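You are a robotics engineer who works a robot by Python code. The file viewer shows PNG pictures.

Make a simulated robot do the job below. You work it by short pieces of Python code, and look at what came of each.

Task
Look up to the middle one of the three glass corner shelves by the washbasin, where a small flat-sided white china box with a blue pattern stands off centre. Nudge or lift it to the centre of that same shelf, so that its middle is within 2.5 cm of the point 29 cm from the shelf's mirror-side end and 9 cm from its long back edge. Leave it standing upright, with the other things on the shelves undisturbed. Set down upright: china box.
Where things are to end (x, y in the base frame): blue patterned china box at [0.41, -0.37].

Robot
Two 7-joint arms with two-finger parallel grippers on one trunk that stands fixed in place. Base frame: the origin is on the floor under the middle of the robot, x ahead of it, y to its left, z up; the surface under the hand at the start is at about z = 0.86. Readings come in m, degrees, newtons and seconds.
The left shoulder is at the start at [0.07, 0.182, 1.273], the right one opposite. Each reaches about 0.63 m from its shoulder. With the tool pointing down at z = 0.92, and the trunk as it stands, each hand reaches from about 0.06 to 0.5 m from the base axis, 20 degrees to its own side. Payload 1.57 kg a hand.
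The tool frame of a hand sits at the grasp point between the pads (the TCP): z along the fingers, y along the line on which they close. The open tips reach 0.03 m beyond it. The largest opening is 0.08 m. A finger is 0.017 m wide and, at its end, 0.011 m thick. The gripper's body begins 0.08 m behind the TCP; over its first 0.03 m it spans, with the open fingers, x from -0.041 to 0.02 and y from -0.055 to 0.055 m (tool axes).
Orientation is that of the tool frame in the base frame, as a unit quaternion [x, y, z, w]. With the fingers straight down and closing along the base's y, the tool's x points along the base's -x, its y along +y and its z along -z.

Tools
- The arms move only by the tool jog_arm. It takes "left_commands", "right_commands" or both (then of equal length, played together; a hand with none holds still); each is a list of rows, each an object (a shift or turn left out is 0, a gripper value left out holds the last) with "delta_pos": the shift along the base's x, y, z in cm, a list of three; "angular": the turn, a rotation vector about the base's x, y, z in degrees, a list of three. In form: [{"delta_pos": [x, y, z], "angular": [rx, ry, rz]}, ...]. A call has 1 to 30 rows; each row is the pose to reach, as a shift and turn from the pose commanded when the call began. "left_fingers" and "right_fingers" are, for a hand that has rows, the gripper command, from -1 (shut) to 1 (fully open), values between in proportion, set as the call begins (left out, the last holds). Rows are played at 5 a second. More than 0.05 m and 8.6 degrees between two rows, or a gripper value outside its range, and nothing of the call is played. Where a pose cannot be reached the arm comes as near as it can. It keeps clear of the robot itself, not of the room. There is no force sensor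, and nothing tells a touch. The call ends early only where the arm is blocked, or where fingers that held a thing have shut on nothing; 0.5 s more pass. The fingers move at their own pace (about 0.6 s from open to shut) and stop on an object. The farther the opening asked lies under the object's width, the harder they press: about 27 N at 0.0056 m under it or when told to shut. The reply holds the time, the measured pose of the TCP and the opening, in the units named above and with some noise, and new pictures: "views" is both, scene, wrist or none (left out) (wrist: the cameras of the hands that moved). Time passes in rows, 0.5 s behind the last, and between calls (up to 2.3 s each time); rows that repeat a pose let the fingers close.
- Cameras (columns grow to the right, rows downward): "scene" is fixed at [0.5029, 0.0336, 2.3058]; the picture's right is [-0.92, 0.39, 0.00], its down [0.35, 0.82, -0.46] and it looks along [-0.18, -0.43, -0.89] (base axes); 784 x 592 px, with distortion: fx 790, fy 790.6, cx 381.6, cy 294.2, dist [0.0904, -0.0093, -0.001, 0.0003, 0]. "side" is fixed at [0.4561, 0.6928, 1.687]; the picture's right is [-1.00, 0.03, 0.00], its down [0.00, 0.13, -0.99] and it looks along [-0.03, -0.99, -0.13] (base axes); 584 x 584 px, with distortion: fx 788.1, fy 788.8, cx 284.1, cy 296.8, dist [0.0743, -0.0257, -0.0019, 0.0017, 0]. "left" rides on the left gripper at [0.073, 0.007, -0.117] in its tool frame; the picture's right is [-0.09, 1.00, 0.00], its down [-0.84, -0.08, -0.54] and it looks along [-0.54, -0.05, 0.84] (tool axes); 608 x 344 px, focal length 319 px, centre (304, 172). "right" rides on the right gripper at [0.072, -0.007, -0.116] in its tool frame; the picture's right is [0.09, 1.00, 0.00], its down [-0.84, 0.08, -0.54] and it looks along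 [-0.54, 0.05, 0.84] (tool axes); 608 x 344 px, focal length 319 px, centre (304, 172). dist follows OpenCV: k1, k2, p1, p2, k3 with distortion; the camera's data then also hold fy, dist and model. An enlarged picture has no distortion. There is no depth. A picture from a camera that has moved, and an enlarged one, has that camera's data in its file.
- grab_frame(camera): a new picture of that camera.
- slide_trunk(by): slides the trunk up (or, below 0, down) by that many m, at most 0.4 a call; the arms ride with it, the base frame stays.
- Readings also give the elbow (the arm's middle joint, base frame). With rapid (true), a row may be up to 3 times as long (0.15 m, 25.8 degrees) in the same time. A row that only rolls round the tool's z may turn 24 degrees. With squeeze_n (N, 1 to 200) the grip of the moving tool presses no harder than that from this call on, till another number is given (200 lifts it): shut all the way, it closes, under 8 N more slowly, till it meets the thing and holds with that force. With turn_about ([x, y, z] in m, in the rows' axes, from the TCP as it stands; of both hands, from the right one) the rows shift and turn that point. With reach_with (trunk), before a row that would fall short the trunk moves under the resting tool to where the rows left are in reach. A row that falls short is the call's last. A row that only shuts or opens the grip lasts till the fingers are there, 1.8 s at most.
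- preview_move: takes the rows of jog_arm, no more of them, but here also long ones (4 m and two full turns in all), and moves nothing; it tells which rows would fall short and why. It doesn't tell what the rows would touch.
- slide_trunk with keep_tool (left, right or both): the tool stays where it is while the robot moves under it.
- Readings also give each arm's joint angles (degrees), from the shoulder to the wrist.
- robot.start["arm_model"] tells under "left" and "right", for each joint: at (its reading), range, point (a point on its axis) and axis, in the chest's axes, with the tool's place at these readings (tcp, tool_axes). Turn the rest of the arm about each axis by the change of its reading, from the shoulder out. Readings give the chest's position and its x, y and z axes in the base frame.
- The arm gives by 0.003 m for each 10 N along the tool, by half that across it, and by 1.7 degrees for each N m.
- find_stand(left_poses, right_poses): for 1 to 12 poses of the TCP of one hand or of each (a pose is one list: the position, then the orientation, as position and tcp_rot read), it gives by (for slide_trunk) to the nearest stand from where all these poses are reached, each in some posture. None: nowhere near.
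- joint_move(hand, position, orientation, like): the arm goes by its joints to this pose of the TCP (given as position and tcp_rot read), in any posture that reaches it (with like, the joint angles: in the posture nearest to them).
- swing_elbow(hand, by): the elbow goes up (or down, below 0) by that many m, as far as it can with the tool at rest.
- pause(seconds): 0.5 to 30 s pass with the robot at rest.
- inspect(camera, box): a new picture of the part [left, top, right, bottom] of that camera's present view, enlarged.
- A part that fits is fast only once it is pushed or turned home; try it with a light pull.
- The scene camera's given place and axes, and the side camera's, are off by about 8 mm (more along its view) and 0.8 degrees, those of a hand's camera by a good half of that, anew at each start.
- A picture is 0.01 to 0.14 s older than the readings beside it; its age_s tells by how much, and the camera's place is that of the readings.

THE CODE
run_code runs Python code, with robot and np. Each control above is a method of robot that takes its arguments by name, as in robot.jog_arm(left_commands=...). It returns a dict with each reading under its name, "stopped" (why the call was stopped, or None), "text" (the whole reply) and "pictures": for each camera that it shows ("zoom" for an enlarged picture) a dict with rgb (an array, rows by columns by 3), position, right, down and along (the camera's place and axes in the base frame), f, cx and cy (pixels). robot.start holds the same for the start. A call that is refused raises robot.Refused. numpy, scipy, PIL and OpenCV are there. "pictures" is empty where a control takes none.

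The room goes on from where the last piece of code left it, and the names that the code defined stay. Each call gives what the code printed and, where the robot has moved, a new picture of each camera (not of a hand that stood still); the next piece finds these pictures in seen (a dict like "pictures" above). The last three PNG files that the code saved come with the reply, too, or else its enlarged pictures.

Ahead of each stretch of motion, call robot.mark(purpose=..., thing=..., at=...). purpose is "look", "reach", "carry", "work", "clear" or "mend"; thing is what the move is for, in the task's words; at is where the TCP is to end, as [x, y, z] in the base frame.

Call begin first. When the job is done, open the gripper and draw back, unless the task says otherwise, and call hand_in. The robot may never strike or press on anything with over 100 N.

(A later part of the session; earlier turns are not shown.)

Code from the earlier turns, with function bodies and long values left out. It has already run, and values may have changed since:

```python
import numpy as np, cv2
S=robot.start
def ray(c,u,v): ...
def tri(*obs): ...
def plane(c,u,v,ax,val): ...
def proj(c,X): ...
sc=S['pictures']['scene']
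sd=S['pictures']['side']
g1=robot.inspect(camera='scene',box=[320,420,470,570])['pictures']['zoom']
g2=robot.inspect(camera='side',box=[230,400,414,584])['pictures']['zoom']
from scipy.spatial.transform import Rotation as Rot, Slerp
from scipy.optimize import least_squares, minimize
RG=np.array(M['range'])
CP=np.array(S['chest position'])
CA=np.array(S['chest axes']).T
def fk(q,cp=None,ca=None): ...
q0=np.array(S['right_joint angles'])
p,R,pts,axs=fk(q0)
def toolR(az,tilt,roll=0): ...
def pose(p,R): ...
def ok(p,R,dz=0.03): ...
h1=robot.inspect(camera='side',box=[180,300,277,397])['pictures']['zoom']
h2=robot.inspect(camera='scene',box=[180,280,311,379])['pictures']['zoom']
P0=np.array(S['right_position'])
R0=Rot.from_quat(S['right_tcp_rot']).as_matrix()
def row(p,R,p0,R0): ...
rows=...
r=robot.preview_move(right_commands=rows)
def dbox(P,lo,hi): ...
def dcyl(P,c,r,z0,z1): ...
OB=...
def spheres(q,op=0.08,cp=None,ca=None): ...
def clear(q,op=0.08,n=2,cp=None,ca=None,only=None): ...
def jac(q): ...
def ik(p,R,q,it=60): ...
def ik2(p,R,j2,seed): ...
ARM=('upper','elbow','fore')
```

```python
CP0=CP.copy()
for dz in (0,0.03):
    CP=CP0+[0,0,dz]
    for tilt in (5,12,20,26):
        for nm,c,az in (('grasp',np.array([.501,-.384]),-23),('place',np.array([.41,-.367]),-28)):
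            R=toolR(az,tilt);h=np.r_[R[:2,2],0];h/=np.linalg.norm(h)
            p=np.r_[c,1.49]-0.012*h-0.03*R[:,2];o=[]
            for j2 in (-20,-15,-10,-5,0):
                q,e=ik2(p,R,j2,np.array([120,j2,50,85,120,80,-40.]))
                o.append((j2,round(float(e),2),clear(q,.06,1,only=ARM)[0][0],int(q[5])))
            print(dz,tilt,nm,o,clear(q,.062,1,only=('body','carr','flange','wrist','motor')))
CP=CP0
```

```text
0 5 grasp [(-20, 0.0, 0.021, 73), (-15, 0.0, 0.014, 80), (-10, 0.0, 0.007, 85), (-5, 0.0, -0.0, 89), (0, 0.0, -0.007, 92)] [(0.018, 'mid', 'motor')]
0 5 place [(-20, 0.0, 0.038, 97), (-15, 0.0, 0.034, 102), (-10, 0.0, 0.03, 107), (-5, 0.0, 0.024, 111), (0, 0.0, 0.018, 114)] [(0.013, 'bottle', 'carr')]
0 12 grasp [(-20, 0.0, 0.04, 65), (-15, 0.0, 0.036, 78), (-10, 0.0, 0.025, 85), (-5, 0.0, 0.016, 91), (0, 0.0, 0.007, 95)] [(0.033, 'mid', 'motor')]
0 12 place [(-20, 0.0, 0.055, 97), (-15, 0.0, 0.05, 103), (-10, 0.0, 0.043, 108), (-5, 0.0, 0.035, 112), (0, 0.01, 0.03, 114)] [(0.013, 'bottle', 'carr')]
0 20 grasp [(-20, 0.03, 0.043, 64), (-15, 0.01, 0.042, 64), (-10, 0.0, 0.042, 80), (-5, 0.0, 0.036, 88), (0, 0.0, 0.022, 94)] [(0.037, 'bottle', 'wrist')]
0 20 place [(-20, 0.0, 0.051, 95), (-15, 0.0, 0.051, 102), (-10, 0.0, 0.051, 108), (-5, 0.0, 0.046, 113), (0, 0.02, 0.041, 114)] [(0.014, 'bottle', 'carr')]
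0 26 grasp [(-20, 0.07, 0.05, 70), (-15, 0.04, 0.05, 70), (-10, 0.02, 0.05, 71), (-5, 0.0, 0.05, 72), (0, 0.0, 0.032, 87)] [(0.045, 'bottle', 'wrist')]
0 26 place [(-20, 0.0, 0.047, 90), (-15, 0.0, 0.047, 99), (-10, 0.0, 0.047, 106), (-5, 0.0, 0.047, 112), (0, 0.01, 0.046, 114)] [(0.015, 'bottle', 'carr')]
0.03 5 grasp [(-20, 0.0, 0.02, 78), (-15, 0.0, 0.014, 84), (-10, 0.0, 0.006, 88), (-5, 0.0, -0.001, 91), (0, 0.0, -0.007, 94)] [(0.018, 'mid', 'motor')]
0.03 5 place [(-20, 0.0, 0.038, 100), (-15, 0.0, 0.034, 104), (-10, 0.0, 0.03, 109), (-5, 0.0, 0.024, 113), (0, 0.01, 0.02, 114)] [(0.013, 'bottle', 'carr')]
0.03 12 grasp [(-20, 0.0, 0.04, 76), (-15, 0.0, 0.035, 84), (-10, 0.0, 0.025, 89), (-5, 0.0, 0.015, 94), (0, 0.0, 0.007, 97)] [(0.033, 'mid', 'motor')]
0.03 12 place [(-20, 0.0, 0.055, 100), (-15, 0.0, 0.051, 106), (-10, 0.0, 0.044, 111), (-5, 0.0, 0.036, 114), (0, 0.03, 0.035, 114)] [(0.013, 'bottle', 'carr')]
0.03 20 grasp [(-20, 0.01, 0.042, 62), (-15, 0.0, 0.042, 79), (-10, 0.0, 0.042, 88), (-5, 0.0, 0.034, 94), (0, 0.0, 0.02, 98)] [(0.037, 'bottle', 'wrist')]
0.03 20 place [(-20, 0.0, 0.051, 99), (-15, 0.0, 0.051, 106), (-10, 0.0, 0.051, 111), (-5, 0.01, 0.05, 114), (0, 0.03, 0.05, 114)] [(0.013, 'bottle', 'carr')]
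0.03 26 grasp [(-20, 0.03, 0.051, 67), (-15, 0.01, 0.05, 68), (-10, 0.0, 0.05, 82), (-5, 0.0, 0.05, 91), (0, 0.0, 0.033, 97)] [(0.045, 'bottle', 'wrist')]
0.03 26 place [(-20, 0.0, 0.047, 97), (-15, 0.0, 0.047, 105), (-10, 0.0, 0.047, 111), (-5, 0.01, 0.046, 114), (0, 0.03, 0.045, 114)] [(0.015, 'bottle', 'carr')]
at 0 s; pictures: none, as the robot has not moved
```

```python
def pathcheck(qa,qb,show=False):
    pa=fk(qa)[0];pb=fk(qb)[0];u=(pb-pa)/np.linalg.norm(pb-pa);dev=0;cl=[];ymax=-1
    for t in np.linspace(0,1,26):
        q=qa+(qb-qa)*t;p,R,pp,_=fk(q);d=p-pa;s=np.clip(d@u,0,np.linalg.norm(pb-pa));dev=max(dev,np.linalg.norm(d-s*u));c=clear(q,.08,2);cl.append((c[0],round(t,2)));ymax=max(ymax,p[1])
        if show: print(round(t,2),p.round(3),'wrist',pp[5].round(3),'elb',pp[3].round(3),c)
    return round(dev,3),round(ymax,3),min(cl[1:])
print(clear(q0,.08,4))
for p,az,tilt in (([.46,-.24,1.54],-15,15),([.46,-.27,1.54],-20,18),([.455,-.30,1.545],-23,18),([.45,-.33,1.545],-23,18),([.43,-.352,1.515],-23,20)):
    R=toolR(az,tilt)
    for j2 in (-15,-10,0):
        for seed in ([125,j2,40,65,-60,-70,140],[125,j2,40,65,120,70,-40]):
            q,e=ik2(np.array(p),R,j2,np.array(seed,float))
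            print(p,j2,round(e,3),q.round(0),pathcheck(q0,q))
```

```text
[(0.003, 'lowthings', 'elbow'), (0.034, 'mid', 'fore'), (0.035, 'pole', 'elbow'), (0.04, 'low', 'finger')]
[0.46, -0.24, 1.54] -15 0.0 [ 121.  -15.   27.   67.  -44. -100.  163.] (np.float64(0.33), np.float64(0.06), ((-0.016, 'top', 'finger'), np.float64(0.76)))
[0.46, -0.24, 1.54] -15 0.0 [121. -15.  27.  67. 136. 100. -17.] (np.float64(0.369), np.float64(-0.022), ((-0.032, 'bottle', 'finger'), np.float64(0.72)))
[0.46, -0.24, 1.54] -10 0.0 [ 119.  -10.   18.   67.  -35. -104.  168.] (np.float64(0.313), np.float64(0.057), ((-0.016, 'top', 'finger'), np.float64(0.84)))
[0.46, -0.24, 1.54] -10 0.0 [119. -10.  18.  67. 145. 104. -12.] (np.float64(0.357), np.float64(-0.029), ((-0.035, 'bottle', 'finger'), np.float64(0.72)))
[0.46, -0.24, 1.54] 0 0.026 [ 117.   -5.    9.   67.  -25. -107.  172.] (np.float64(0.298), np.float64(0.052), ((-0.016, 'top', 'finger'), np.float64(0.84)))
[0.46, -0.24, 1.54] 0 0.0 [117.  -0.   1.  67. 164. 108.  -2.] (np.float64(0.338), np.float64(-0.041), ((-0.028, 'bottle', 'finger'), np.float64(0.68)))
[0.46, -0.27, 1.54] -15 0.0 [127. -15.  38.  58. -57. -94. 162.] (np.float64(0.348), np.float64(0.041), ((-0.016, 'top', 'carr'), np.float64(0.8)))
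[0.46, -0.27, 1.54] -15 0.0 [127. -15.  38.  58. 123.  94. -18.] (np.float64(0.388), np.float64(-0.018), ((-0.025, 'bottle', 'finger'), np.float64(0.76)))
[0.46, -0.27, 1.54] -10 0.0 [124. -10.  26.  58. -46. -99. 166.] (np.float64(0.328), np.float64(0.04), ((-0.015, 'top', 'finger'), np.float64(0.84)))
[0.46, -0.27, 1.54] -10 0.0 [124. -10.  26.  58. 134.  99. -14.] (np.float64(0.372), np.float64(-0.025), ((-0.025, 'bottle', 'finger'), np.float64(0.72)))
[0.46, -0.27, 1.54] 0 0.017 [ 121.   -3.   12.   58.  -31. -104.  172.] (np.float64(0.308), np.float64(0.036), ((-0.014, 'top', 'finger'), np.float64(0.72)))
[0.46, -0.27, 1.54] 0 0.0 [121.  -0.   6.  58. 156. 105.  -4.] (np.float64(0.348), np.float64(-0.038), ((-0.029, 'bottle', 'finger'), np.float64(0.72)))
[0.455, -0.3, 1.545] -15 0.0 [134. -15.  52.  54. -70. -86. 159.] (np.float64(0.367), np.float64(0.027), ((-0.018, 'top', 'carr'), np.float64(0.68)))
[0.455, -0.3, 1.545] -15 0.0 [133. -15.  52.  54. 110.  86. -21.] (np.float64(0.407), np.float64(-0.014), ((-0.033, 'bottle', 'finger'), np.float64(0.76)))
[0.455, -0.3, 1.545] -10 0.0 [129. -10.  36.  54. -56. -93. 163.] (np.float64(0.346), np.float64(0.028), ((-0.015, 'top', 'carr'), np.float64(0.8)))
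[0.455, -0.3, 1.545] -10 0.0 [129. -10.  36.  54. 124.  93. -17.] (np.float64(0.387), np.float64(-0.022), ((-0.032, 'bottle', 'finger'), np.float64(0.76)))
[0.455, -0.3, 1.545] 0 0.0 [ 124.   -0.   13.   54.  -33. -101.  171.] (np.float64(0.32), np.float64(0.023), ((-0.016, 'top', 'finger'), np.float64(0.76)))
[0.455, -0.3, 1.545] 0 0.0 [124.  -0.  13.  54. 147. 101.  -9.] (np.float64(0.358), np.float64(-0.035), ((-0.029, 'bottle', 'finger'), np.float64(0.72)))
[0.45, -0.33, 1.545] -15 0.0 [146. -15.  81.  53. -94. -73. 154.] (np.float64(0.404), np.float64(0.002), ((-0.029, 'top', 'cam'), np.float64(0.52)))
[0.45, -0.33, 1.545] -15 0.0 [146. -15.  81.  53.  87.  73. -26.] (np.float64(0.447), np.float64(-0.011), ((-0.047, 'pole', 'flange'), np.float64(0.76)))
[0.45, -0.33, 1.545] -10 0.0 [134. -10.  52.  53. -68. -86. 156.] (np.float64(0.371), np.float64(0.016), ((-0.017, 'top', 'carr'), np.float64(0.64)))
[0.45, -0.33, 1.545] -10 0.0 [134. -10.  52.  53. 112.  86. -24.] (np.float64(0.408), np.float64(-0.019), ((-0.03, 'bottle', 'finger'), np.float64(0.76)))
[0.45, -0.33, 1.545] 0 0.0 [127.  -0.  24.  53. -41. -97. 164.] (np.float64(0.342), np.float64(0.015), ((-0.017, 'top', 'carr'), np.float64(0.8)))
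[0.45, -0.33, 1.545] 0 0.0 [127.  -0.  24.  53. 139.  97. -16.] (np.float64(0.373), np.float64(-0.034), ((-0.024, 'bottle', 'finger'), np.float64(0.72)))
[0.43, -0.352, 1.515] -15 0.0 [136. -15.  63.  68. -77. -84. 142.] (np.float64(0.43), np.float64(0.031), ((-0.018, 'pole', 'motor'), np.float64(0.8)))
[0.43, -0.352, 1.515] -15 0.0 [136. -15.  63.  68. 104.  84. -38.] (np.float64(0.425), np.float64(-0.013), ((-0.03, 'bottle', 'finger'), np.float64(0.8)))
[0.43, -0.352, 1.515] -10 0.0 [128. -10.  48.  68. -63. -93. 145.] (np.float64(0.41), np.float64(0.033), ((-0.017, 'top', 'carr'), np.float64(0.64)))
[0.43, -0.352, 1.515] -10 0.0 [128. -10.  47.  68. 117.  93. -35.] (np.float64(0.399), np.float64(-0.022), ((-0.025, 'bottle', 'finger'), np.float64(0.8)))
[0.43, -0.352, 1.515] 0 0.0 [ 121.   -0.   27.   68.  -43. -104.  154.] (np.float64(0.383), np.float64(0.028), ((-0.017, 'top', 'carr'), np.float64(0.76)))
[0.43, -0.352, 1.515] 0 0.0 [121.  -0.  27.  68. 137. 104. -26.] (np.float64(0.367), np.float64(-0.038), ((-0.033, 'bottle', 'finger'), np.float64(0.76)))
at 0 s; pictures: none, as the robot has not moved
```

```python
SELF={'head':lambda P:dbox(P,[-.08,-.11,1.44],[.18,.11,1.67]),'chest':lambda P:dbox(P,[-.1,-.11,.9],[.16,.11,1.35]),'left':lambda P:dbox(P,[.2,.125,1.16],[.47,.33,1.45])}
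def legcost(qa,qb,n=14):
    ps=[];pen=0
    for t in np.linspace(0,1,n):
        q=qa+(qb-qa)*t;P,r,nm=spheres(q);ps.append((P[-2]+P[-11])/2)
        hand=slice(19,None)
        for k,f in OB.items(): pen+=max(0,.045-(f(P[hand])-r[hand]).min())**2
        for k,f in SELF.items(): pen+=max(0,.035-(f(P[8:])-r[8:]).min())**2
    ps=np.array(ps);u=ps[-1]-ps[0];Ln=np.linalg.norm(u);u/=Ln;d=ps-ps[0];dev=np.linalg.norm(d-np.clip(d@u,0,Ln)[:,None]*u,axis=1).max()
    return np.linalg.norm(np.diff(ps,axis=0),axis=1).sum()+300*pen+300*max(0,dev-.14)**2+np.abs(qb-qa).max()/600
Ppre=np.array([.435,-.315,1.53]);Rpre=toolR(-24,20)
qpre,e=ik2(Ppre,Rpre,-12,np.array([128,-10,48,68,-63,-93,145.]));print(qpre.round(0),e,clear(qpre,.08,3))
res=[]
for s in ([85,0,0,80,-40,-40,80],[95,10,-30,90,-30,-50,100],[70,5,-20,100,-50,-30,60]):
    o=minimize(lambda q:legcost(q0,q*50)+legcost(q*50,qpre),np.array(s)/50,bounds=list(zip((RG[:,0]+12)/50,(RG[:,1]-12)/50)),method='L-BFGS-B',options={'maxiter':40,'eps':1e-4})
    res.append(o.x*50);print(round(o.fun,3),(o.x*50).round(0),fk(o.x*50)[0].round(3),pathcheck(q0,o.x*50),pathcheck(o.x*50,qpre))
```

```text
[128. -12.  40.  63. -61. -96. 155.] 2.108992812284606e-09 [(0.039, 'top', 'cam'), (0.07, 'bottle', 'carr'), (0.072, 'mid', 'finger')]
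1.682 [ 90. -11.  32.  18. -59.  59.   4.] [ 0.55  -0.059  1.507] (np.float64(0.129), np.float64(0.014), ((0.008, 'lowthings', 'elbow'), np.float64(0.04))) (np.float64(0.137), np.float64(-0.059), ((0.039, 'top', 'cam'), np.float64(1.0)))
1.696 [ 57.   3. -45.  67. -97. -26.  46.] [ 0.578 -0.002  1.342] (np.float64(0.12), np.float64(0.079), ((0.007, 'lowthings', 'elbow'), np.float64(0.04))) (np.float64(0.085), np.float64(-0.002), ((0.039, 'top', 'cam'), np.float64(1.0)))
1.71 [ 61.  14. -33.  66. -63.  12.  47.] [ 0.601 -0.039  1.334] (np.float64(0.127), np.float64(0.041), ((0.003, 'low', 'elbow'), np.float64(0.96))) (np.float64(0.12), np.float64(-0.039), ((0.008, 'low', 'elbow'), np.float64(0.04)))
at 0 s; pictures: none, as the robot has not moved
```

```python
bl=(RG[:,0]+12)/50;bu=(RG[:,1]-12)/50;bl[3]=54/50
res2=[]
for s in ([57,3,-45,67,-97,-26,46],[70,-5,-20,60,-85,-40,60],[65,-5,20,60,-60,30,20],[75,-5,-10,58,-80,-60,80]):
    o=minimize(lambda q:legcost(q0,q*50)+legcost(q*50,qpre),np.array(s)/50,bounds=list(zip(bl,bu)),method='L-BFGS-B',options={'maxiter':60,'eps':1e-4})
    res2.append(o.x*50);print(round(o.fun,3),(o.x*50).round(0),fk(o.x*50)[0].round(3),pathcheck(q0,o.x*50),pathcheck(o.x*50,qpre))
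qv=res2[0]
pathcheck(q0,qv,True);print();pathcheck(qv,qpre,True)
```

```text
((0.009, 'lowthings', 'elbow'), np.float64(0.04))) (np.float64(0.065), np.float64(0.005), ((0.039, 'top', 'cam'), np.float64(1.0)))
1.612 [ 66.  -7. -73.  54. -77. -71.  42.] [0.546 0.006 1.325] (np.float64(0.113), np.float64(0.104), ((0.009, 'lowthings', 'elbow'), np.float64(0.04))) (np.float64(0.065), np.float64(0.006), ((0.039, 'top', 'cam'), np.float64(1.0)))
1.679 [ 65.  -2.  -1.  54. -72.  46.  13.] [ 0.566 -0.023  1.386] (np.float64(0.128), np.float64(0.051), ((0.007, 'lowthings', 'elbow'), np.float64(0.04))) (np.float64(0.13), np.float64(-0.023), ((0.039, 'top', 'cam'), np.float64(1.0)))
1.611 [ 66.  -7. -74.  54. -77. -71.  41.] [0.544 0.005 1.322] (np.float64(0.112), np.float64(0.103), ((0.009, 'lowthings', 'elbow'), np.float64(0.04))) (np.float64(0.065), np.float64(0.005), ((0.039, 'top', 'cam'), np.float64(1.0)))
0.0 [ 0.415 -0.183  1.202] wrist [ 0.415 -0.183  1.412] elb [ 0.256 -0.283  1.335] [(0.003, 'lowthings', 'elbow'), (0.034, 'mid', 'fore')]
0.04 [ 0.434 -0.157  1.194] wrist [ 0.419 -0.175  1.403] elb [ 0.26  -0.278  1.331] [(0.009, 'lowthings', 'elbow'), (0.042, 'pole', 'elbow')]
0.08 [ 0.452 -0.131  1.189] wrist [ 0.423 -0.167  1.394] elb [ 0.264 -0.272  1.326] [(0.014, 'lowthings', 'elbow'), (0.049, 'pole', 'elbow')]
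0.12 [ 0.468 -0.104  1.186] wrist [ 0.427 -0.159  1.385] elb [ 0.268 -0.267  1.321] [(0.019, 'lowthings', 'elbow'), (0.056, 'pole', 'elbow')]
0.16 [ 0.483 -0.078  1.185] wrist [ 0.43  -0.15   1.375] elb [ 0.271 -0.261  1.316] [(0.025, 'lowthings', 'elbow'), (0.062, 'pole', 'upper')]
0.2 [ 0.497 -0.052  1.186] wrist [ 0.433 -0.142  1.365] elb [ 0.274 -0.255  1.31 ] [(0.03, 'lowthings', 'elbow'), (0.068, 'pole', 'upper')]
0.24 [ 0.509 -0.027  1.19 ] wrist [ 0.436 -0.133  1.356] elb [ 0.277 -0.25   1.304] [(0.036, 'lowthings', 'elbow'), (0.068, 'low', 'elbow')]
0.28 [ 0.52  -0.004  1.195] wrist [ 0.437 -0.125  1.346] elb [ 0.28  -0.244  1.299] [(0.042, 'lowthings', 'elbow'), (0.064, 'low', 'elbow')]
0.32 [0.53  0.018 1.203] wrist [ 0.439 -0.117  1.336] elb [ 0.282 -0.238  1.293] [(0.048, 'lowthings', 'elbow'), (0.061, 'low', 'elbow')]
0.36 [0.539 0.038 1.212] wrist [ 0.44  -0.108  1.326] elb [ 0.284 -0.232  1.287] [(0.053, 'lowthings', 'elbow'), (0.058, 'low', 'elbow')]
0.4 [0.547 0.055 1.222] wrist [ 0.44  -0.1    1.316] elb [ 0.286 -0.226  1.281] [(0.056, 'low', 'elbow'), (0.059, 'lowthings', 'elbow')]
0.44 [0.553 0.07  1.233] wrist [ 0.44  -0.091  1.305] elb [ 0.287 -0.22   1.274] [(0.055, 'low', 'elbow'), (0.065, 'lowthings', 'elbow')]
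0.48 [0.559 0.083 1.245] wrist [ 0.44  -0.083  1.295] elb [ 0.288 -0.214  1.268] [(0.055, 'low', 'elbow'), (0.061, 'wall', 'finger')]
0.52 [0.563 0.092 1.258] wrist [ 0.439 -0.075  1.285] elb [ 0.288 -0.208  1.262] [(0.055, 'low', 'elbow'), (0.055, 'wall', 'finger')]
0.56 [0.567 0.099 1.27 ] wrist [ 0.438 -0.066  1.276] elb [ 0.289 -0.202  1.255] [(0.05, 'wall', 'finger'), (0.057, 'low', 'elbow')]
0.6 [0.57  0.102 1.283] wrist [ 0.436 -0.058  1.266] elb [ 0.289 -0.196  1.249] [(0.047, 'wall', 'finger'), (0.059, 'low', 'elbow')]
0.64 [0.572 0.103 1.294] wrist [ 0.434 -0.05   1.256] elb [ 0.288 -0.19   1.243] [(0.045, 'wall', 'finger'), (0.062, 'low', 'elbow')]
0.68 [0.574 0.101 1.305] wrist [ 0.431 -0.041  1.247] elb [ 0.287 -0.184  1.236] [(0.044, 'wall', 'finger'), (0.065, 'low', 'elbow')]
0.72 [0.574 0.096 1.314] wrist [ 0.428 -0.033  1.237] elb [ 0.286 -0.178  1.23 ] [(0.043, 'wall', 'finger'), (0.069, 'low', 'elbow')]
0.76 [0.574 0.088 1.322] wrist [ 0.424 -0.025  1.228] elb [ 0.285 -0.172  1.224] [(0.044, 'wall', 'finger'), (0.074, 'low', 'elbow')]
0.8 [0.572 0.078 1.328] wrist [ 0.42  -0.017  1.219] elb [ 0.283 -0.166  1.218] [(0.046, 'wall', 'finger'), (0.079, 'low', 'elbow')]
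0.84 [0.57  0.066 1.331] wrist [ 0.416 -0.009  1.21 ] elb [ 0.28  -0.16   1.212] [(0.049, 'wall', 'finger'), (0.082, 'low', 'upper')]
0.88 [0.566 0.053 1.333] wrist [ 4.110e-01 -1.000e-03  1.202e+00] elb [ 0.278 -0.154  1.206] [(0.053, 'wall', 'finger'), (0.084, 'low', 'upper')]
0.92 [0.56  0.038 1.332] wrist [0.405 0.007 1.194] elb [ 0.275 -0.148  1.201] [(0.059, 'wall', 'finger'), (0.085, 'low', 'upper')]
0.96 [0.553 0.022 1.329] wrist [0.4   0.015 1.186] elb [ 0.272 -0.142  1.195] [(0.066, 'wall', 'finger'), (0.086, 'low', 'upper')]
1.0 [0.545 0.005 1.323] wrist [0.394 0.023 1.178] elb [ 0.269 -0.136  1.19 ] [(0.074, 'wall', 'finger'), (0.087, 'low', 'upper')]

0.0 [0.545 0.005 1.323] wrist [0.394 0.023 1.178] elb [ 0.269 -0.136  1.19 ] [(0.074, 'wall', 'finger'), (0.087, 'low', 'upper')]
0.04 [ 0.546 -0.016  1.353] wrist [0.401 0.02  1.205] elb [ 0.273 -0.136  1.2  ] [(0.072, 'wall', 'finger'), (0.089, 'low', 'upper')]
0.08 [ 0.546 -0.037  1.38 ] wrist [0.407 0.017 1.232] elb [ 0.276 -0.136  1.21 ] [(0.073, 'wall', 'finger'), (0.09, 'low', 'upper')]
0.12 [ 0.544 -0.059  1.405] wrist [0.411 0.013 1.259] elb [ 0.279 -0.136  1.221] [(0.075, 'wall', 'finger'), (0.092, 'low', 'upper')]
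0.16 [ 0.54  -0.081  1.429] wrist [0.414 0.007 1.286] elb [ 0.281 -0.136  1.231] [(0.08, 'wall', 'finger'), (0.093, 'low', 'upper')]
0.2 [ 0.535 -0.103  1.45 ] wrist [4.150e-01 1.000e-03 1.313e+00] elb [ 0.283 -0.136  1.242] [(0.086, 'wall', 'finger'), (0.093, 'low', 'upper')]
0.24 [ 0.528 -0.125  1.468] wrist [ 0.414 -0.007  1.339] elb [ 0.284 -0.137  1.252] [(0.094, 'low', 'upper'), (0.095, 'wall', 'finger')]
0.28 [ 0.521 -0.147  1.485] wrist [ 0.412 -0.015  1.364] elb [ 0.285 -0.137  1.263] [(0.086, 'mid', 'finger'), (0.095, 'low', 'upper')]
0.32 [ 0.514 -0.168  1.499] wrist [ 0.408 -0.024  1.388] elb [ 0.285 -0.138  1.273] [(0.071, 'mid', 'finger'), (0.096, 'low', 'upper')]
0.36 [ 0.505 -0.188  1.51 ] wrist [ 0.403 -0.034  1.412] elb [ 0.285 -0.138  1.284] [(0.061, 'mid', 'finger'), (0.097, 'low', 'upper')]
0.4 [ 0.497 -0.208  1.52 ] wrist [ 0.397 -0.045  1.434] elb [ 0.285 -0.139  1.294] [(0.054, 'mid', 'finger'), (0.09, 'lowthings', 'finger')]
0.44 [ 0.489 -0.226  1.528] wrist [ 0.39  -0.056  1.455] elb [ 0.284 -0.14   1.304] [(0.049, 'mid', 'finger'), (0.081, 'lowthings', 'finger')]
0.48 [ 0.481 -0.243  1.533] wrist [ 0.381 -0.068  1.475] elb [ 0.282 -0.141  1.314] [(0.046, 'mid', 'finger'), (0.073, 'lowthings', 'finger')]
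0.52 [ 0.473 -0.259  1.537] wrist [ 0.372 -0.08   1.493] elb [ 0.28  -0.142  1.323] [(0.044, 'mid', 'finger'), (0.067, 'lowthings', 'finger')]
0.56 [ 0.467 -0.273  1.54 ] wrist [ 0.363 -0.093  1.51 ] elb [ 0.278 -0.142  1.333] [(0.044, 'mid', 'finger'), (0.063, 'lowthings', 'finger')]
0.6 [ 0.46  -0.286  1.541] wrist [ 0.353 -0.106  1.526] elb [ 0.275 -0.143  1.342] [(0.044, 'mid', 'finger'), (0.06, 'lowthings', 'finger')]
0.64 [ 0.455 -0.297  1.541] wrist [ 0.342 -0.12   1.539] elb [ 0.272 -0.144  1.351] [(0.046, 'mid', 'finger'), (0.058, 'lowthings', 'finger')]
0.68 [ 0.45  -0.306  1.541] wrist [ 0.331 -0.133  1.552] elb [ 0.269 -0.145  1.36 ] [(0.046, 'mid', 'finger'), (0.058, 'lowthings', 'finger')]
0.72 [ 0.446 -0.313  1.539] wrist [ 0.321 -0.147  1.563] elb [ 0.265 -0.146  1.368] [(0.046, 'mid', 'finger'), (0.058, 'lowthings', 'finger')]
0.76 [ 0.443 -0.319  1.538] wrist [ 0.31  -0.16   1.572] elb [ 0.261 -0.147  1.376] [(0.047, 'mid', 'finger'), (0.059, 'lowthings', 'finger')]
0.8 [ 0.44  -0.323  1.536] wrist [ 0.3   -0.173  1.58 ] elb [ 0.257 -0.148  1.384] [(0.049, 'mid', 'finger'), (0.061, 'lowthings', 'finger')]
0.84 [ 0.438 -0.325  1.534] wrist [ 0.29  -0.186  1.587] elb [ 0.252 -0.149  1.391] [(0.052, 'mid', 'finger'), (0.065, 'lowthings', 'finger')]
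0.88 [ 0.437 -0.325  1.532] wrist [ 0.28  -0.199  1.592] elb [ 0.247 -0.15   1.398] [(0.056, 'mid', 'finger'), (0.07, 'lowthings', 'finger')]
0.92 [ 0.436 -0.323  1.531] wrist [ 0.271 -0.212  1.597] elb [ 0.242 -0.15   1.405] [(0.056, 'top', 'cam'), (0.06, 'mid', 'finger')]
0.96 [ 0.435 -0.32   1.53 ] wrist [ 0.262 -0.223  1.6  ] elb [ 0.237 -0.151  1.412] [(0.046, 'top', 'cam'), (0.066, 'mid', 'finger')]
1.0 [ 0.435 -0.315  1.53 ] wrist [ 0.255 -0.235  1.602] elb [ 0.232 -0.152  1.418] [(0.039, 'top', 'cam'), (0.07, 'bottle', 'carr')]
at 0 s; pictures: none, as the robot has not moved
```

```python
def state(r):
    global CP,CA
    CP=np.array(r['chest position']);CA=np.array(r['chest axes']).T
    q=np.array(r['right_joint angles']);p=np.array(r['right_position']);R=Rot.from_quat(r['right_tcp_rot']).as_matrix()
    print('t',r['time_s'],'stopped',r['stopped'],'p',p,'az/tilt',np.degrees([np.arctan2(R[1,2],R[0,2]),-np.arcsin(R[2,2])]).round(1),'open',r['right_opening'],'q',q,'elbow',r['right_elbow'],'chest',CP,'fkerr',(fk(q)[0]-p).round(4))
    return q,p,R
def jm(p,R,like):
    return robot.joint_move(hand='right',position=[float(v) for v in p],orientation=[float(v) for v in Rot.from_matrix(R).as_quat()],like=[float(v) for v in like])
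pv,Rv,_,_=fk(qv)
robot.mark(purpose='reach',thing='blue patterned china box',at=[float(v) for v in Ppre])
r=jm(pv,Rv,qv);q,p,R=state(r)
chk=pathcheck(q,qpre);print(chk)
if np.abs(q-qv).max()<15 and chk[0]<.15 and chk[2][0][0]>.025:
    r=jm(Ppre,Rpre,qpre);q,p,R=state(r);print(clear(q,.08,3))
```

```text
Traceback (most recent call last):
  File "code12", line 11, in <module>
    r=jm(pv,Rv,qv);q,p,R=state(r)
  File "code12", line 8, in jm
    return robot.joint_move(hand='right',position=[float(v) for v in p],orientation=[float(v) for v in Rot.from_matrix(R).as_quat()],like=[float(v) for v in like])
           ~~~~~~~~~~~~~~~~^^^^^^^^^^^^^^^^^^^^^^^^^^^^^^^^^^^^^^^^^^^^^^^^^^^^^^^^^^^^^^^^^^^^^^^^^^^^^^^^^^^^^^^^^^^^^^^^^^^^^^^^^^^^^^^^^^^^^^^^^^^^^^^^^^^^^^^^
Refused: it found no way there; nothing moved
at 0 s; pictures: scene, side
```

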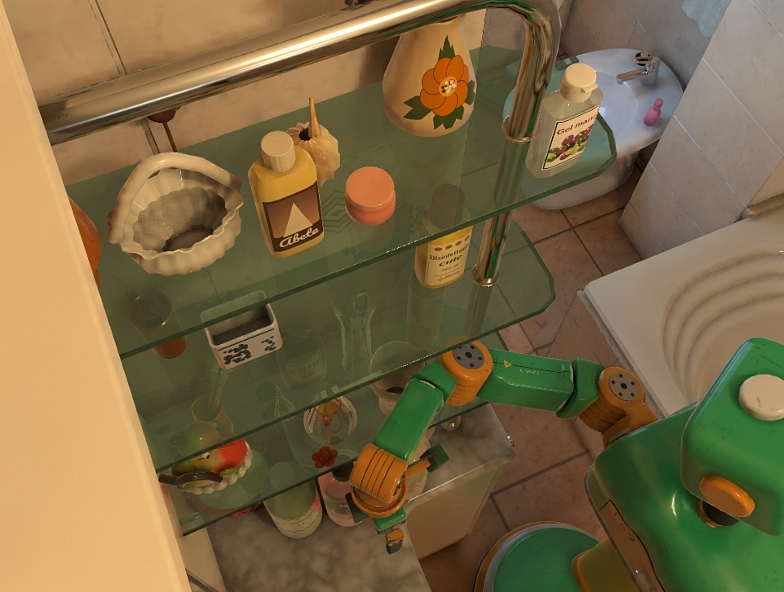

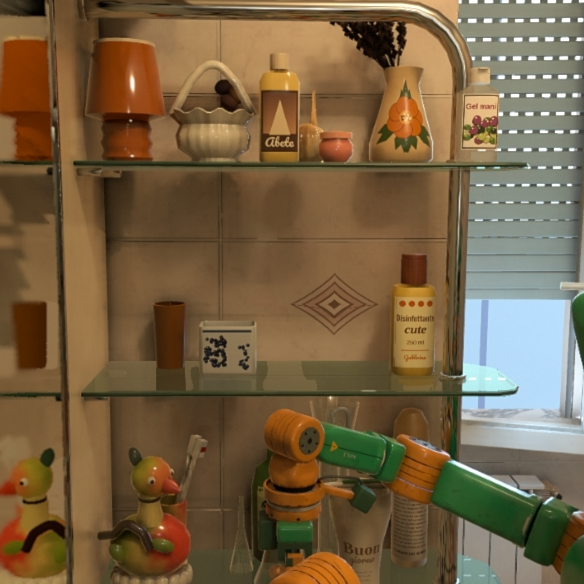

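```python
print(robot.find_stand(right_poses=[pose(pv,Rv)])['text'],robot.find_stand(right_poses=[pose(Ppre,Rpre)])['text'])
r=robot.preview_move(right_commands=[row(pv,Rv,P0,R0)]);print(r['text'])
r=robot.preview_move(right_commands=[row(Ppre,Rpre,P0,R0)]);print(r['text'])
SELF['left']=lambda P:dbox(P,[.2,.125,1.16],[.47,.33,1.45])-.05
def selfcheck(qa,qb):
    return {k:round(min((f(spheres(qa+(qb-qa)*t)[0][3:])-spheres(qa)[1][3:]).min() for t in np.linspace(0,1,20)),3) for k,f in SELF.items()}
print(selfcheck(q0,qv))
bl[1]=3/50;bl[3]=58/50
res3=[]
for s in ([66,5,-73,60,-77,-60,42],[57,8,-45,67,-97,-26,46],[70,10,-90,60,-60,-50,0]):
    o=minimize(lambda q:legcost(q0,q*50)+legcost(q*50,qpre),np.array(s)/50,bounds=list(zip(bl,bu)),method='L-BFGS-B',options={'maxiter':60,'eps':1e-4})
    res3.append(o.x*50);print(round(o.fun,3),(o.x*50).round(0),fk(o.x*50)[0].round(3),pathcheck(q0,o.x*50),pathcheck(o.x*50,qpre),selfcheck(q0,o.x*50))
```

```text
by: -0.1 by: 0.0
right hand would fall short: row 1 (row 1: joint 3, 5 at its end (1 is at the shoulder); short by 0.019 m and 10.0 degrees; another posture of the arm reaches the last pose; with reach_with the robot looks for a place from which the rows are in reach)
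right hand would fall short: row 1 (row 1: joint 6, 7 at its end (1 is at the shoulder); short by 0.301 m and 136.0 degrees; another posture of the arm reaches the last pose; with reach_with the robot looks for a place from which the rows are in reach)
{'head': np.float64(0.146), 'chest': np.float64(0.016), 'left': np.float64(-0.014)}
1.654 [ 62.  17. -80.  72. -82. -66.  36.] [ 0.544 -0.056  1.287] (np.float64(0.114), np.float64(0.036), ((0.003, 'low', 'elbow'), np.float64(0.72))) (np.float64(0.071), np.float64(-0.056), ((0.014, 'low', 'elbow'), np.float64(0.04))) {'head': np.float64(0.146), 'chest': np.float64(0.056), 'left': np.float64(0.033)}
1.654 [ 62.  18. -80.  72. -82. -66.  36.] [ 0.544 -0.056  1.287] (np.float64(0.114), np.float64(0.036), ((0.003, 'low', 'elbow'), np.float64(0.72))) (np.float64(0.071), np.float64(-0.056), ((0.014, 'low', 'elbow'), np.float64(0.04))) {'head': np.float64(0.146), 'chest': np.float64(0.056), 'left': np.float64(0.033)}
1.654 [ 62.  18. -80.  72. -82. -66.  36.] [ 0.544 -0.057  1.287] (np.float64(0.114), np.float64(0.036), ((0.003, 'low', 'elbow'), np.float64(0.72))) (np.float64(0.071), np.float64(-0.057), ((0.014, 'low', 'elbow'), np.float64(0.04))) {'head': np.float64(0.146), 'chest': np.float64(0.056), 'left': np.float64(0.033)}
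at 0 s; pictures: scene, side
```

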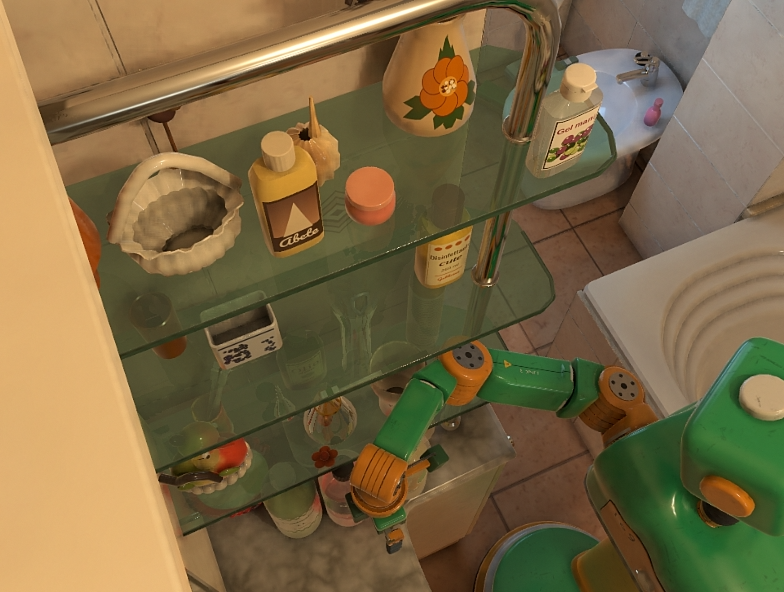

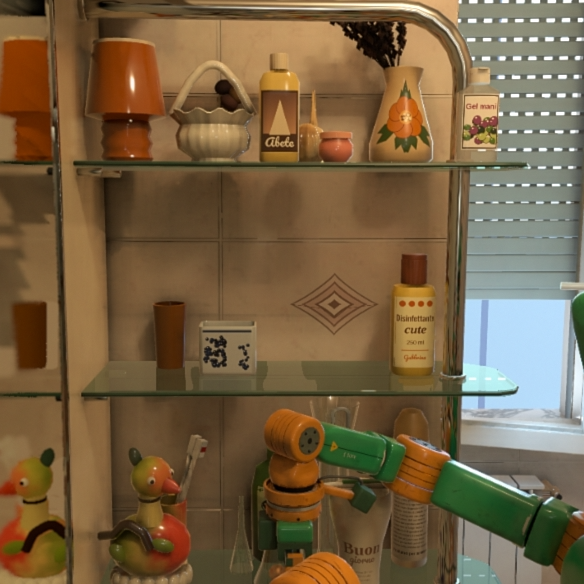

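```python
bl[1]=3/50;bu[1]=6/50;bl[3]=62/50
SELF['left']=lambda P:dbox(P,[.2,.125,1.16],[.47,.33,1.45])-.025
res3=[]
for s in ([66,5,-73,63,-77,-60,42],[57,5,-45,67,-97,-26,46]):
    o=minimize(lambda q:legcost(q0,q*50)+legcost(q*50,qpre),np.array(s)/50,bounds=list(zip(bl,bu)),method='L-BFGS-B',options={'maxiter':60,'eps':1e-4})
    qq=o.x*50;res3.append(qq);print(round(o.fun,3),qq.round(0),fk(qq)[0].round(3),pathcheck(q0,qq),pathcheck(qq,qpre),selfcheck(q0,qq),selfcheck(qq,qpre),robot.find_stand(right_poses=[pose(*fk(qq)[:2])])['text'])
pathcheck(q0,res3[0],True)
```

```text
1.624 [ 63.   5. -77.  64. -81. -69.  39.] [ 0.545 -0.025  1.302] (np.float64(0.113), np.float64(0.071), ((0.007, 'lowthings', 'elbow'), np.float64(0.04))) (np.float64(0.066), np.float64(-0.025), ((0.039, 'top', 'cam'), np.float64(1.0))) {'head': np.float64(0.146), 'chest': np.float64(0.037), 'left': np.float64(0.033)} {'head': np.float64(0.019), 'chest': np.float64(0.019), 'left': np.float64(0.081)} by: -0.1
1.624 [ 63.   5. -77.  64. -80. -69.  39.] [ 0.546 -0.026  1.301] (np.float64(0.113), np.float64(0.072), ((0.007, 'lowthings', 'elbow'), np.float64(0.04))) (np.float64(0.066), np.float64(-0.026), ((0.039, 'top', 'cam'), np.float64(1.0))) {'head': np.float64(0.146), 'chest': np.float64(0.037), 'left': np.float64(0.033)} {'head': np.float64(0.019), 'chest': np.float64(0.019), 'left': np.float64(0.082)} by: -0.1
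0.0 [ 0.415 -0.183  1.202] wrist [ 0.415 -0.183  1.412] elb [ 0.256 -0.283  1.335] [(0.003, 'lowthings', 'elbow'), (0.034, 'mid', 'fore')]
0.04 [ 0.433 -0.16   1.193] wrist [ 0.419 -0.177  1.402] elb [ 0.259 -0.279  1.33 ] [(0.007, 'lowthings', 'elbow'), (0.04, 'pole', 'elbow')]
0.08 [ 0.451 -0.137  1.186] wrist [ 0.423 -0.171  1.392] elb [ 0.263 -0.276  1.325] [(0.011, 'lowthings', 'elbow'), (0.046, 'pole', 'elbow')]
0.12 [ 0.467 -0.113  1.181] wrist [ 0.426 -0.164  1.381] elb [ 0.266 -0.272  1.319] [(0.014, 'lowthings', 'elbow'), (0.051, 'pole', 'elbow')]
0.16 [ 0.482 -0.09   1.179] wrist [ 0.43  -0.158  1.37 ] elb [ 0.269 -0.268  1.313] [(0.018, 'lowthings', 'elbow'), (0.056, 'pole', 'elbow')]
0.2 [ 0.495 -0.067  1.178] wrist [ 0.432 -0.152  1.36 ] elb [ 0.272 -0.264  1.307] [(0.022, 'lowthings', 'elbow'), (0.06, 'pole', 'upper')]
0.24 [ 0.508 -0.045  1.18 ] wrist [ 0.434 -0.145  1.349] elb [ 0.274 -0.26   1.301] [(0.026, 'lowthings', 'elbow'), (0.062, 'low', 'elbow')]
0.28 [ 0.519 -0.024  1.183] wrist [ 0.436 -0.139  1.338] elb [ 0.276 -0.256  1.295] [(0.03, 'lowthings', 'elbow'), (0.056, 'low', 'elbow')]
0.32 [ 0.53  -0.005  1.188] wrist [ 0.438 -0.133  1.327] elb [ 0.278 -0.252  1.288] [(0.034, 'lowthings', 'elbow'), (0.051, 'low', 'elbow')]
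0.36 [0.539 0.013 1.195] wrist [ 0.439 -0.126  1.316] elb [ 0.28  -0.248  1.282] [(0.038, 'lowthings', 'elbow'), (0.047, 'low', 'elbow')]
0.4 [0.547 0.028 1.203] wrist [ 0.439 -0.12   1.305] elb [ 0.282 -0.244  1.275] [(0.042, 'low', 'elbow'), (0.042, 'lowthings', 'elbow')]
0.44 [0.554 0.042 1.212] wrist [ 0.439 -0.113  1.294] elb [ 0.283 -0.24   1.269] [(0.039, 'low', 'elbow'), (0.046, 'lowthings', 'elbow')]
0.48 [0.56  0.053 1.222] wrist [ 0.439 -0.107  1.283] elb [ 0.283 -0.236  1.262] [(0.036, 'low', 'elbow'), (0.05, 'lowthings', 'elbow')]
0.52 [0.565 0.062 1.232] wrist [ 0.438 -0.101  1.272] elb [ 0.284 -0.232  1.255] [(0.033, 'low', 'elbow'), (0.054, 'lowthings', 'elbow')]
0.56 [0.569 0.068 1.243] wrist [ 0.437 -0.095  1.262] elb [ 0.284 -0.228  1.249] [(0.032, 'low', 'elbow'), (0.049, 'wall', 'finger')]
0.6 [0.572 0.071 1.254] wrist [ 0.435 -0.088  1.251] elb [ 0.284 -0.224  1.242] [(0.031, 'low', 'elbow'), (0.046, 'wall', 'finger')]
0.64 [0.574 0.071 1.265] wrist [ 0.433 -0.082  1.24 ] elb [ 0.284 -0.219  1.235] [(0.031, 'low', 'elbow'), (0.044, 'wall', 'finger')]
0.68 [0.575 0.069 1.275] wrist [ 0.43  -0.076  1.23 ] elb [ 0.283 -0.215  1.228] [(0.033, 'low', 'elbow'), (0.042, 'wall', 'finger')]
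0.72 [0.576 0.065 1.284] wrist [ 0.427 -0.07   1.219] elb [ 0.282 -0.211  1.221] [(0.035, 'low', 'elbow'), (0.042, 'wall', 'finger')]
0.76 [0.575 0.057 1.292] wrist [ 0.424 -0.063  1.209] elb [ 0.281 -0.207  1.215] [(0.038, 'low', 'elbow'), (0.043, 'wall', 'finger')]
0.8 [0.573 0.048 1.298] wrist [ 0.42  -0.057  1.199] elb [ 0.28  -0.203  1.208] [(0.041, 'low', 'upper'), (0.045, 'wall', 'finger')]
0.84 [0.57  0.036 1.303] wrist [ 0.416 -0.051  1.19 ] elb [ 0.278 -0.199  1.201] [(0.043, 'low', 'elbow'), (0.049, 'wall', 'finger')]
0.88 [0.566 0.023 1.306] wrist [ 0.412 -0.045  1.18 ] elb [ 0.276 -0.194  1.195] [(0.045, 'low', 'elbow'), (0.053, 'wall', 'finger')]
0.92 [0.56  0.008 1.306] wrist [ 0.407 -0.039  1.171] elb [ 0.273 -0.19   1.188] [(0.048, 'low', 'elbow'), (0.058, 'wall', 'finger')]
0.96 [ 0.553 -0.008  1.305] wrist [ 0.402 -0.033  1.162] elb [ 0.271 -0.186  1.182] [(0.052, 'low', 'elbow'), (0.065, 'wall', 'finger')]
1.0 [ 0.545 -0.025  1.302] wrist [ 0.396 -0.027  1.153] elb [ 0.268 -0.182  1.176] [(0.056, 'low', 'elbow'), (0.074, 'wall', 'finger')]
at 0 s; pictures: scene, side
```

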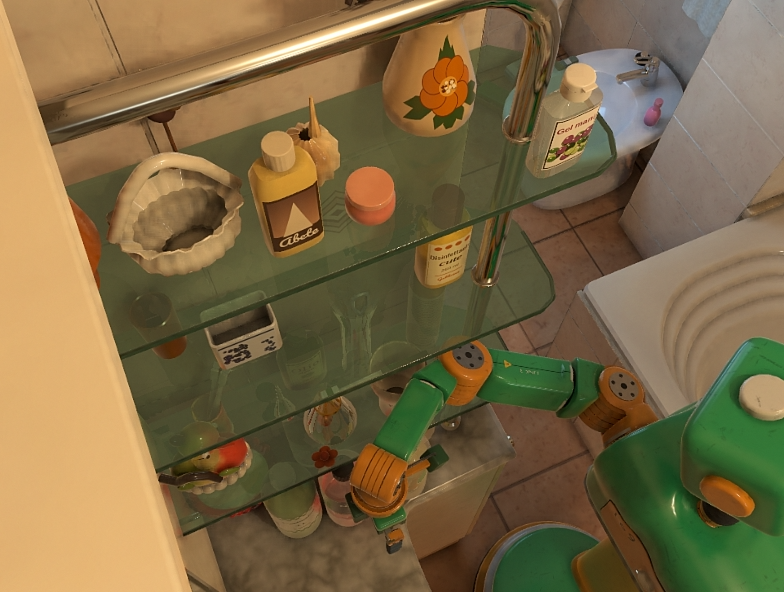

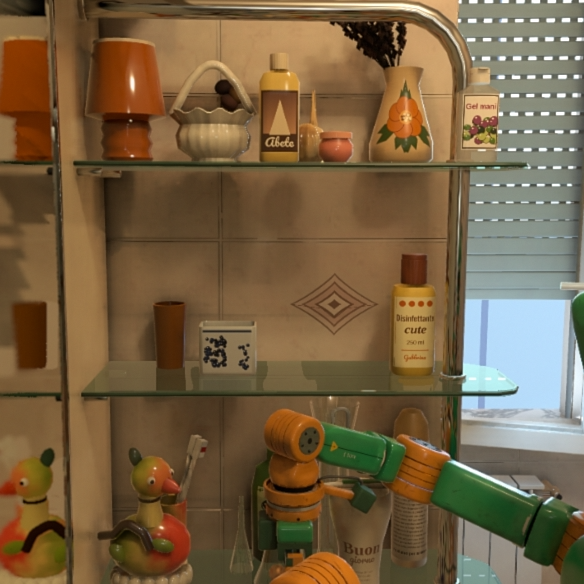

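```python
qv=res3[0]
def fs(q): return robot.find_stand(right_poses=[pose(*fk(q)[:2])])['by']
print([(round(t,2),fs(q0+(qv-q0)*t)) for t in np.linspace(0,1,11)])
print([(round(t,2),fs(qv+(qpre-qv)*t)) for t in np.linspace(0,1,11)])
for j,ds in ((0,(-20,10,20,30)),(1,(10,20)),(2,(-20,20,40,60)),(3,(15,30)),(4,(-30,30,60)),(5,(-20,20,40)),(6,(-90,-45,45,90))):
    o=[]
    for d in ds:
        qq=qv.copy();qq[j]+=d;o.append((d,fs(qq)))
    print(j+1,o)
```

```text
[(np.float64(0.0), 0.0), (np.float64(0.1), 0.0), (np.float64(0.2), 0.0), (np.float64(0.3), 0.0), (np.float64(0.4), 0.0), (np.float64(0.5), 0.0), (np.float64(0.6), 0.0), (np.float64(0.7), 0.0), (np.float64(0.8), -0.1), (np.float64(0.9), -0.1), (np.float64(1.0), -0.1)]
[(np.float64(0.0), -0.1), (np.float64(0.1), 0.0), (np.float64(0.2), 0.0), (np.float64(0.3), 0.0), (np.float64(0.4), 0.0), (np.float64(0.5), 0.0), (np.float64(0.6), 0.0), (np.float64(0.7), 0.0), (np.float64(0.8), 0.0), (np.float64(0.9), 0.0), (np.float64(1.0), 0.0)]
1 [(-20, -0.1), (10, 0.0), (20, 0.0), (30, 0.0)]
2 [(10, -0.1), (20, -0.1)]
3 [(-20, -0.2), (20, -0.1), (40, 0.0), (60, 0.0)]
4 [(15, -0.1), (30, 0.0)]
5 [(-30, -0.1), (30, -0.1), (60, -0.1)]
6 [(-20, -0.1), (20, -0.1), (40, -0.1)]
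7 [(-90, -0.1), (-45, -0.1), (45, -0.1), (90, -0.1)]
at 0 s; pictures: scene, side
```

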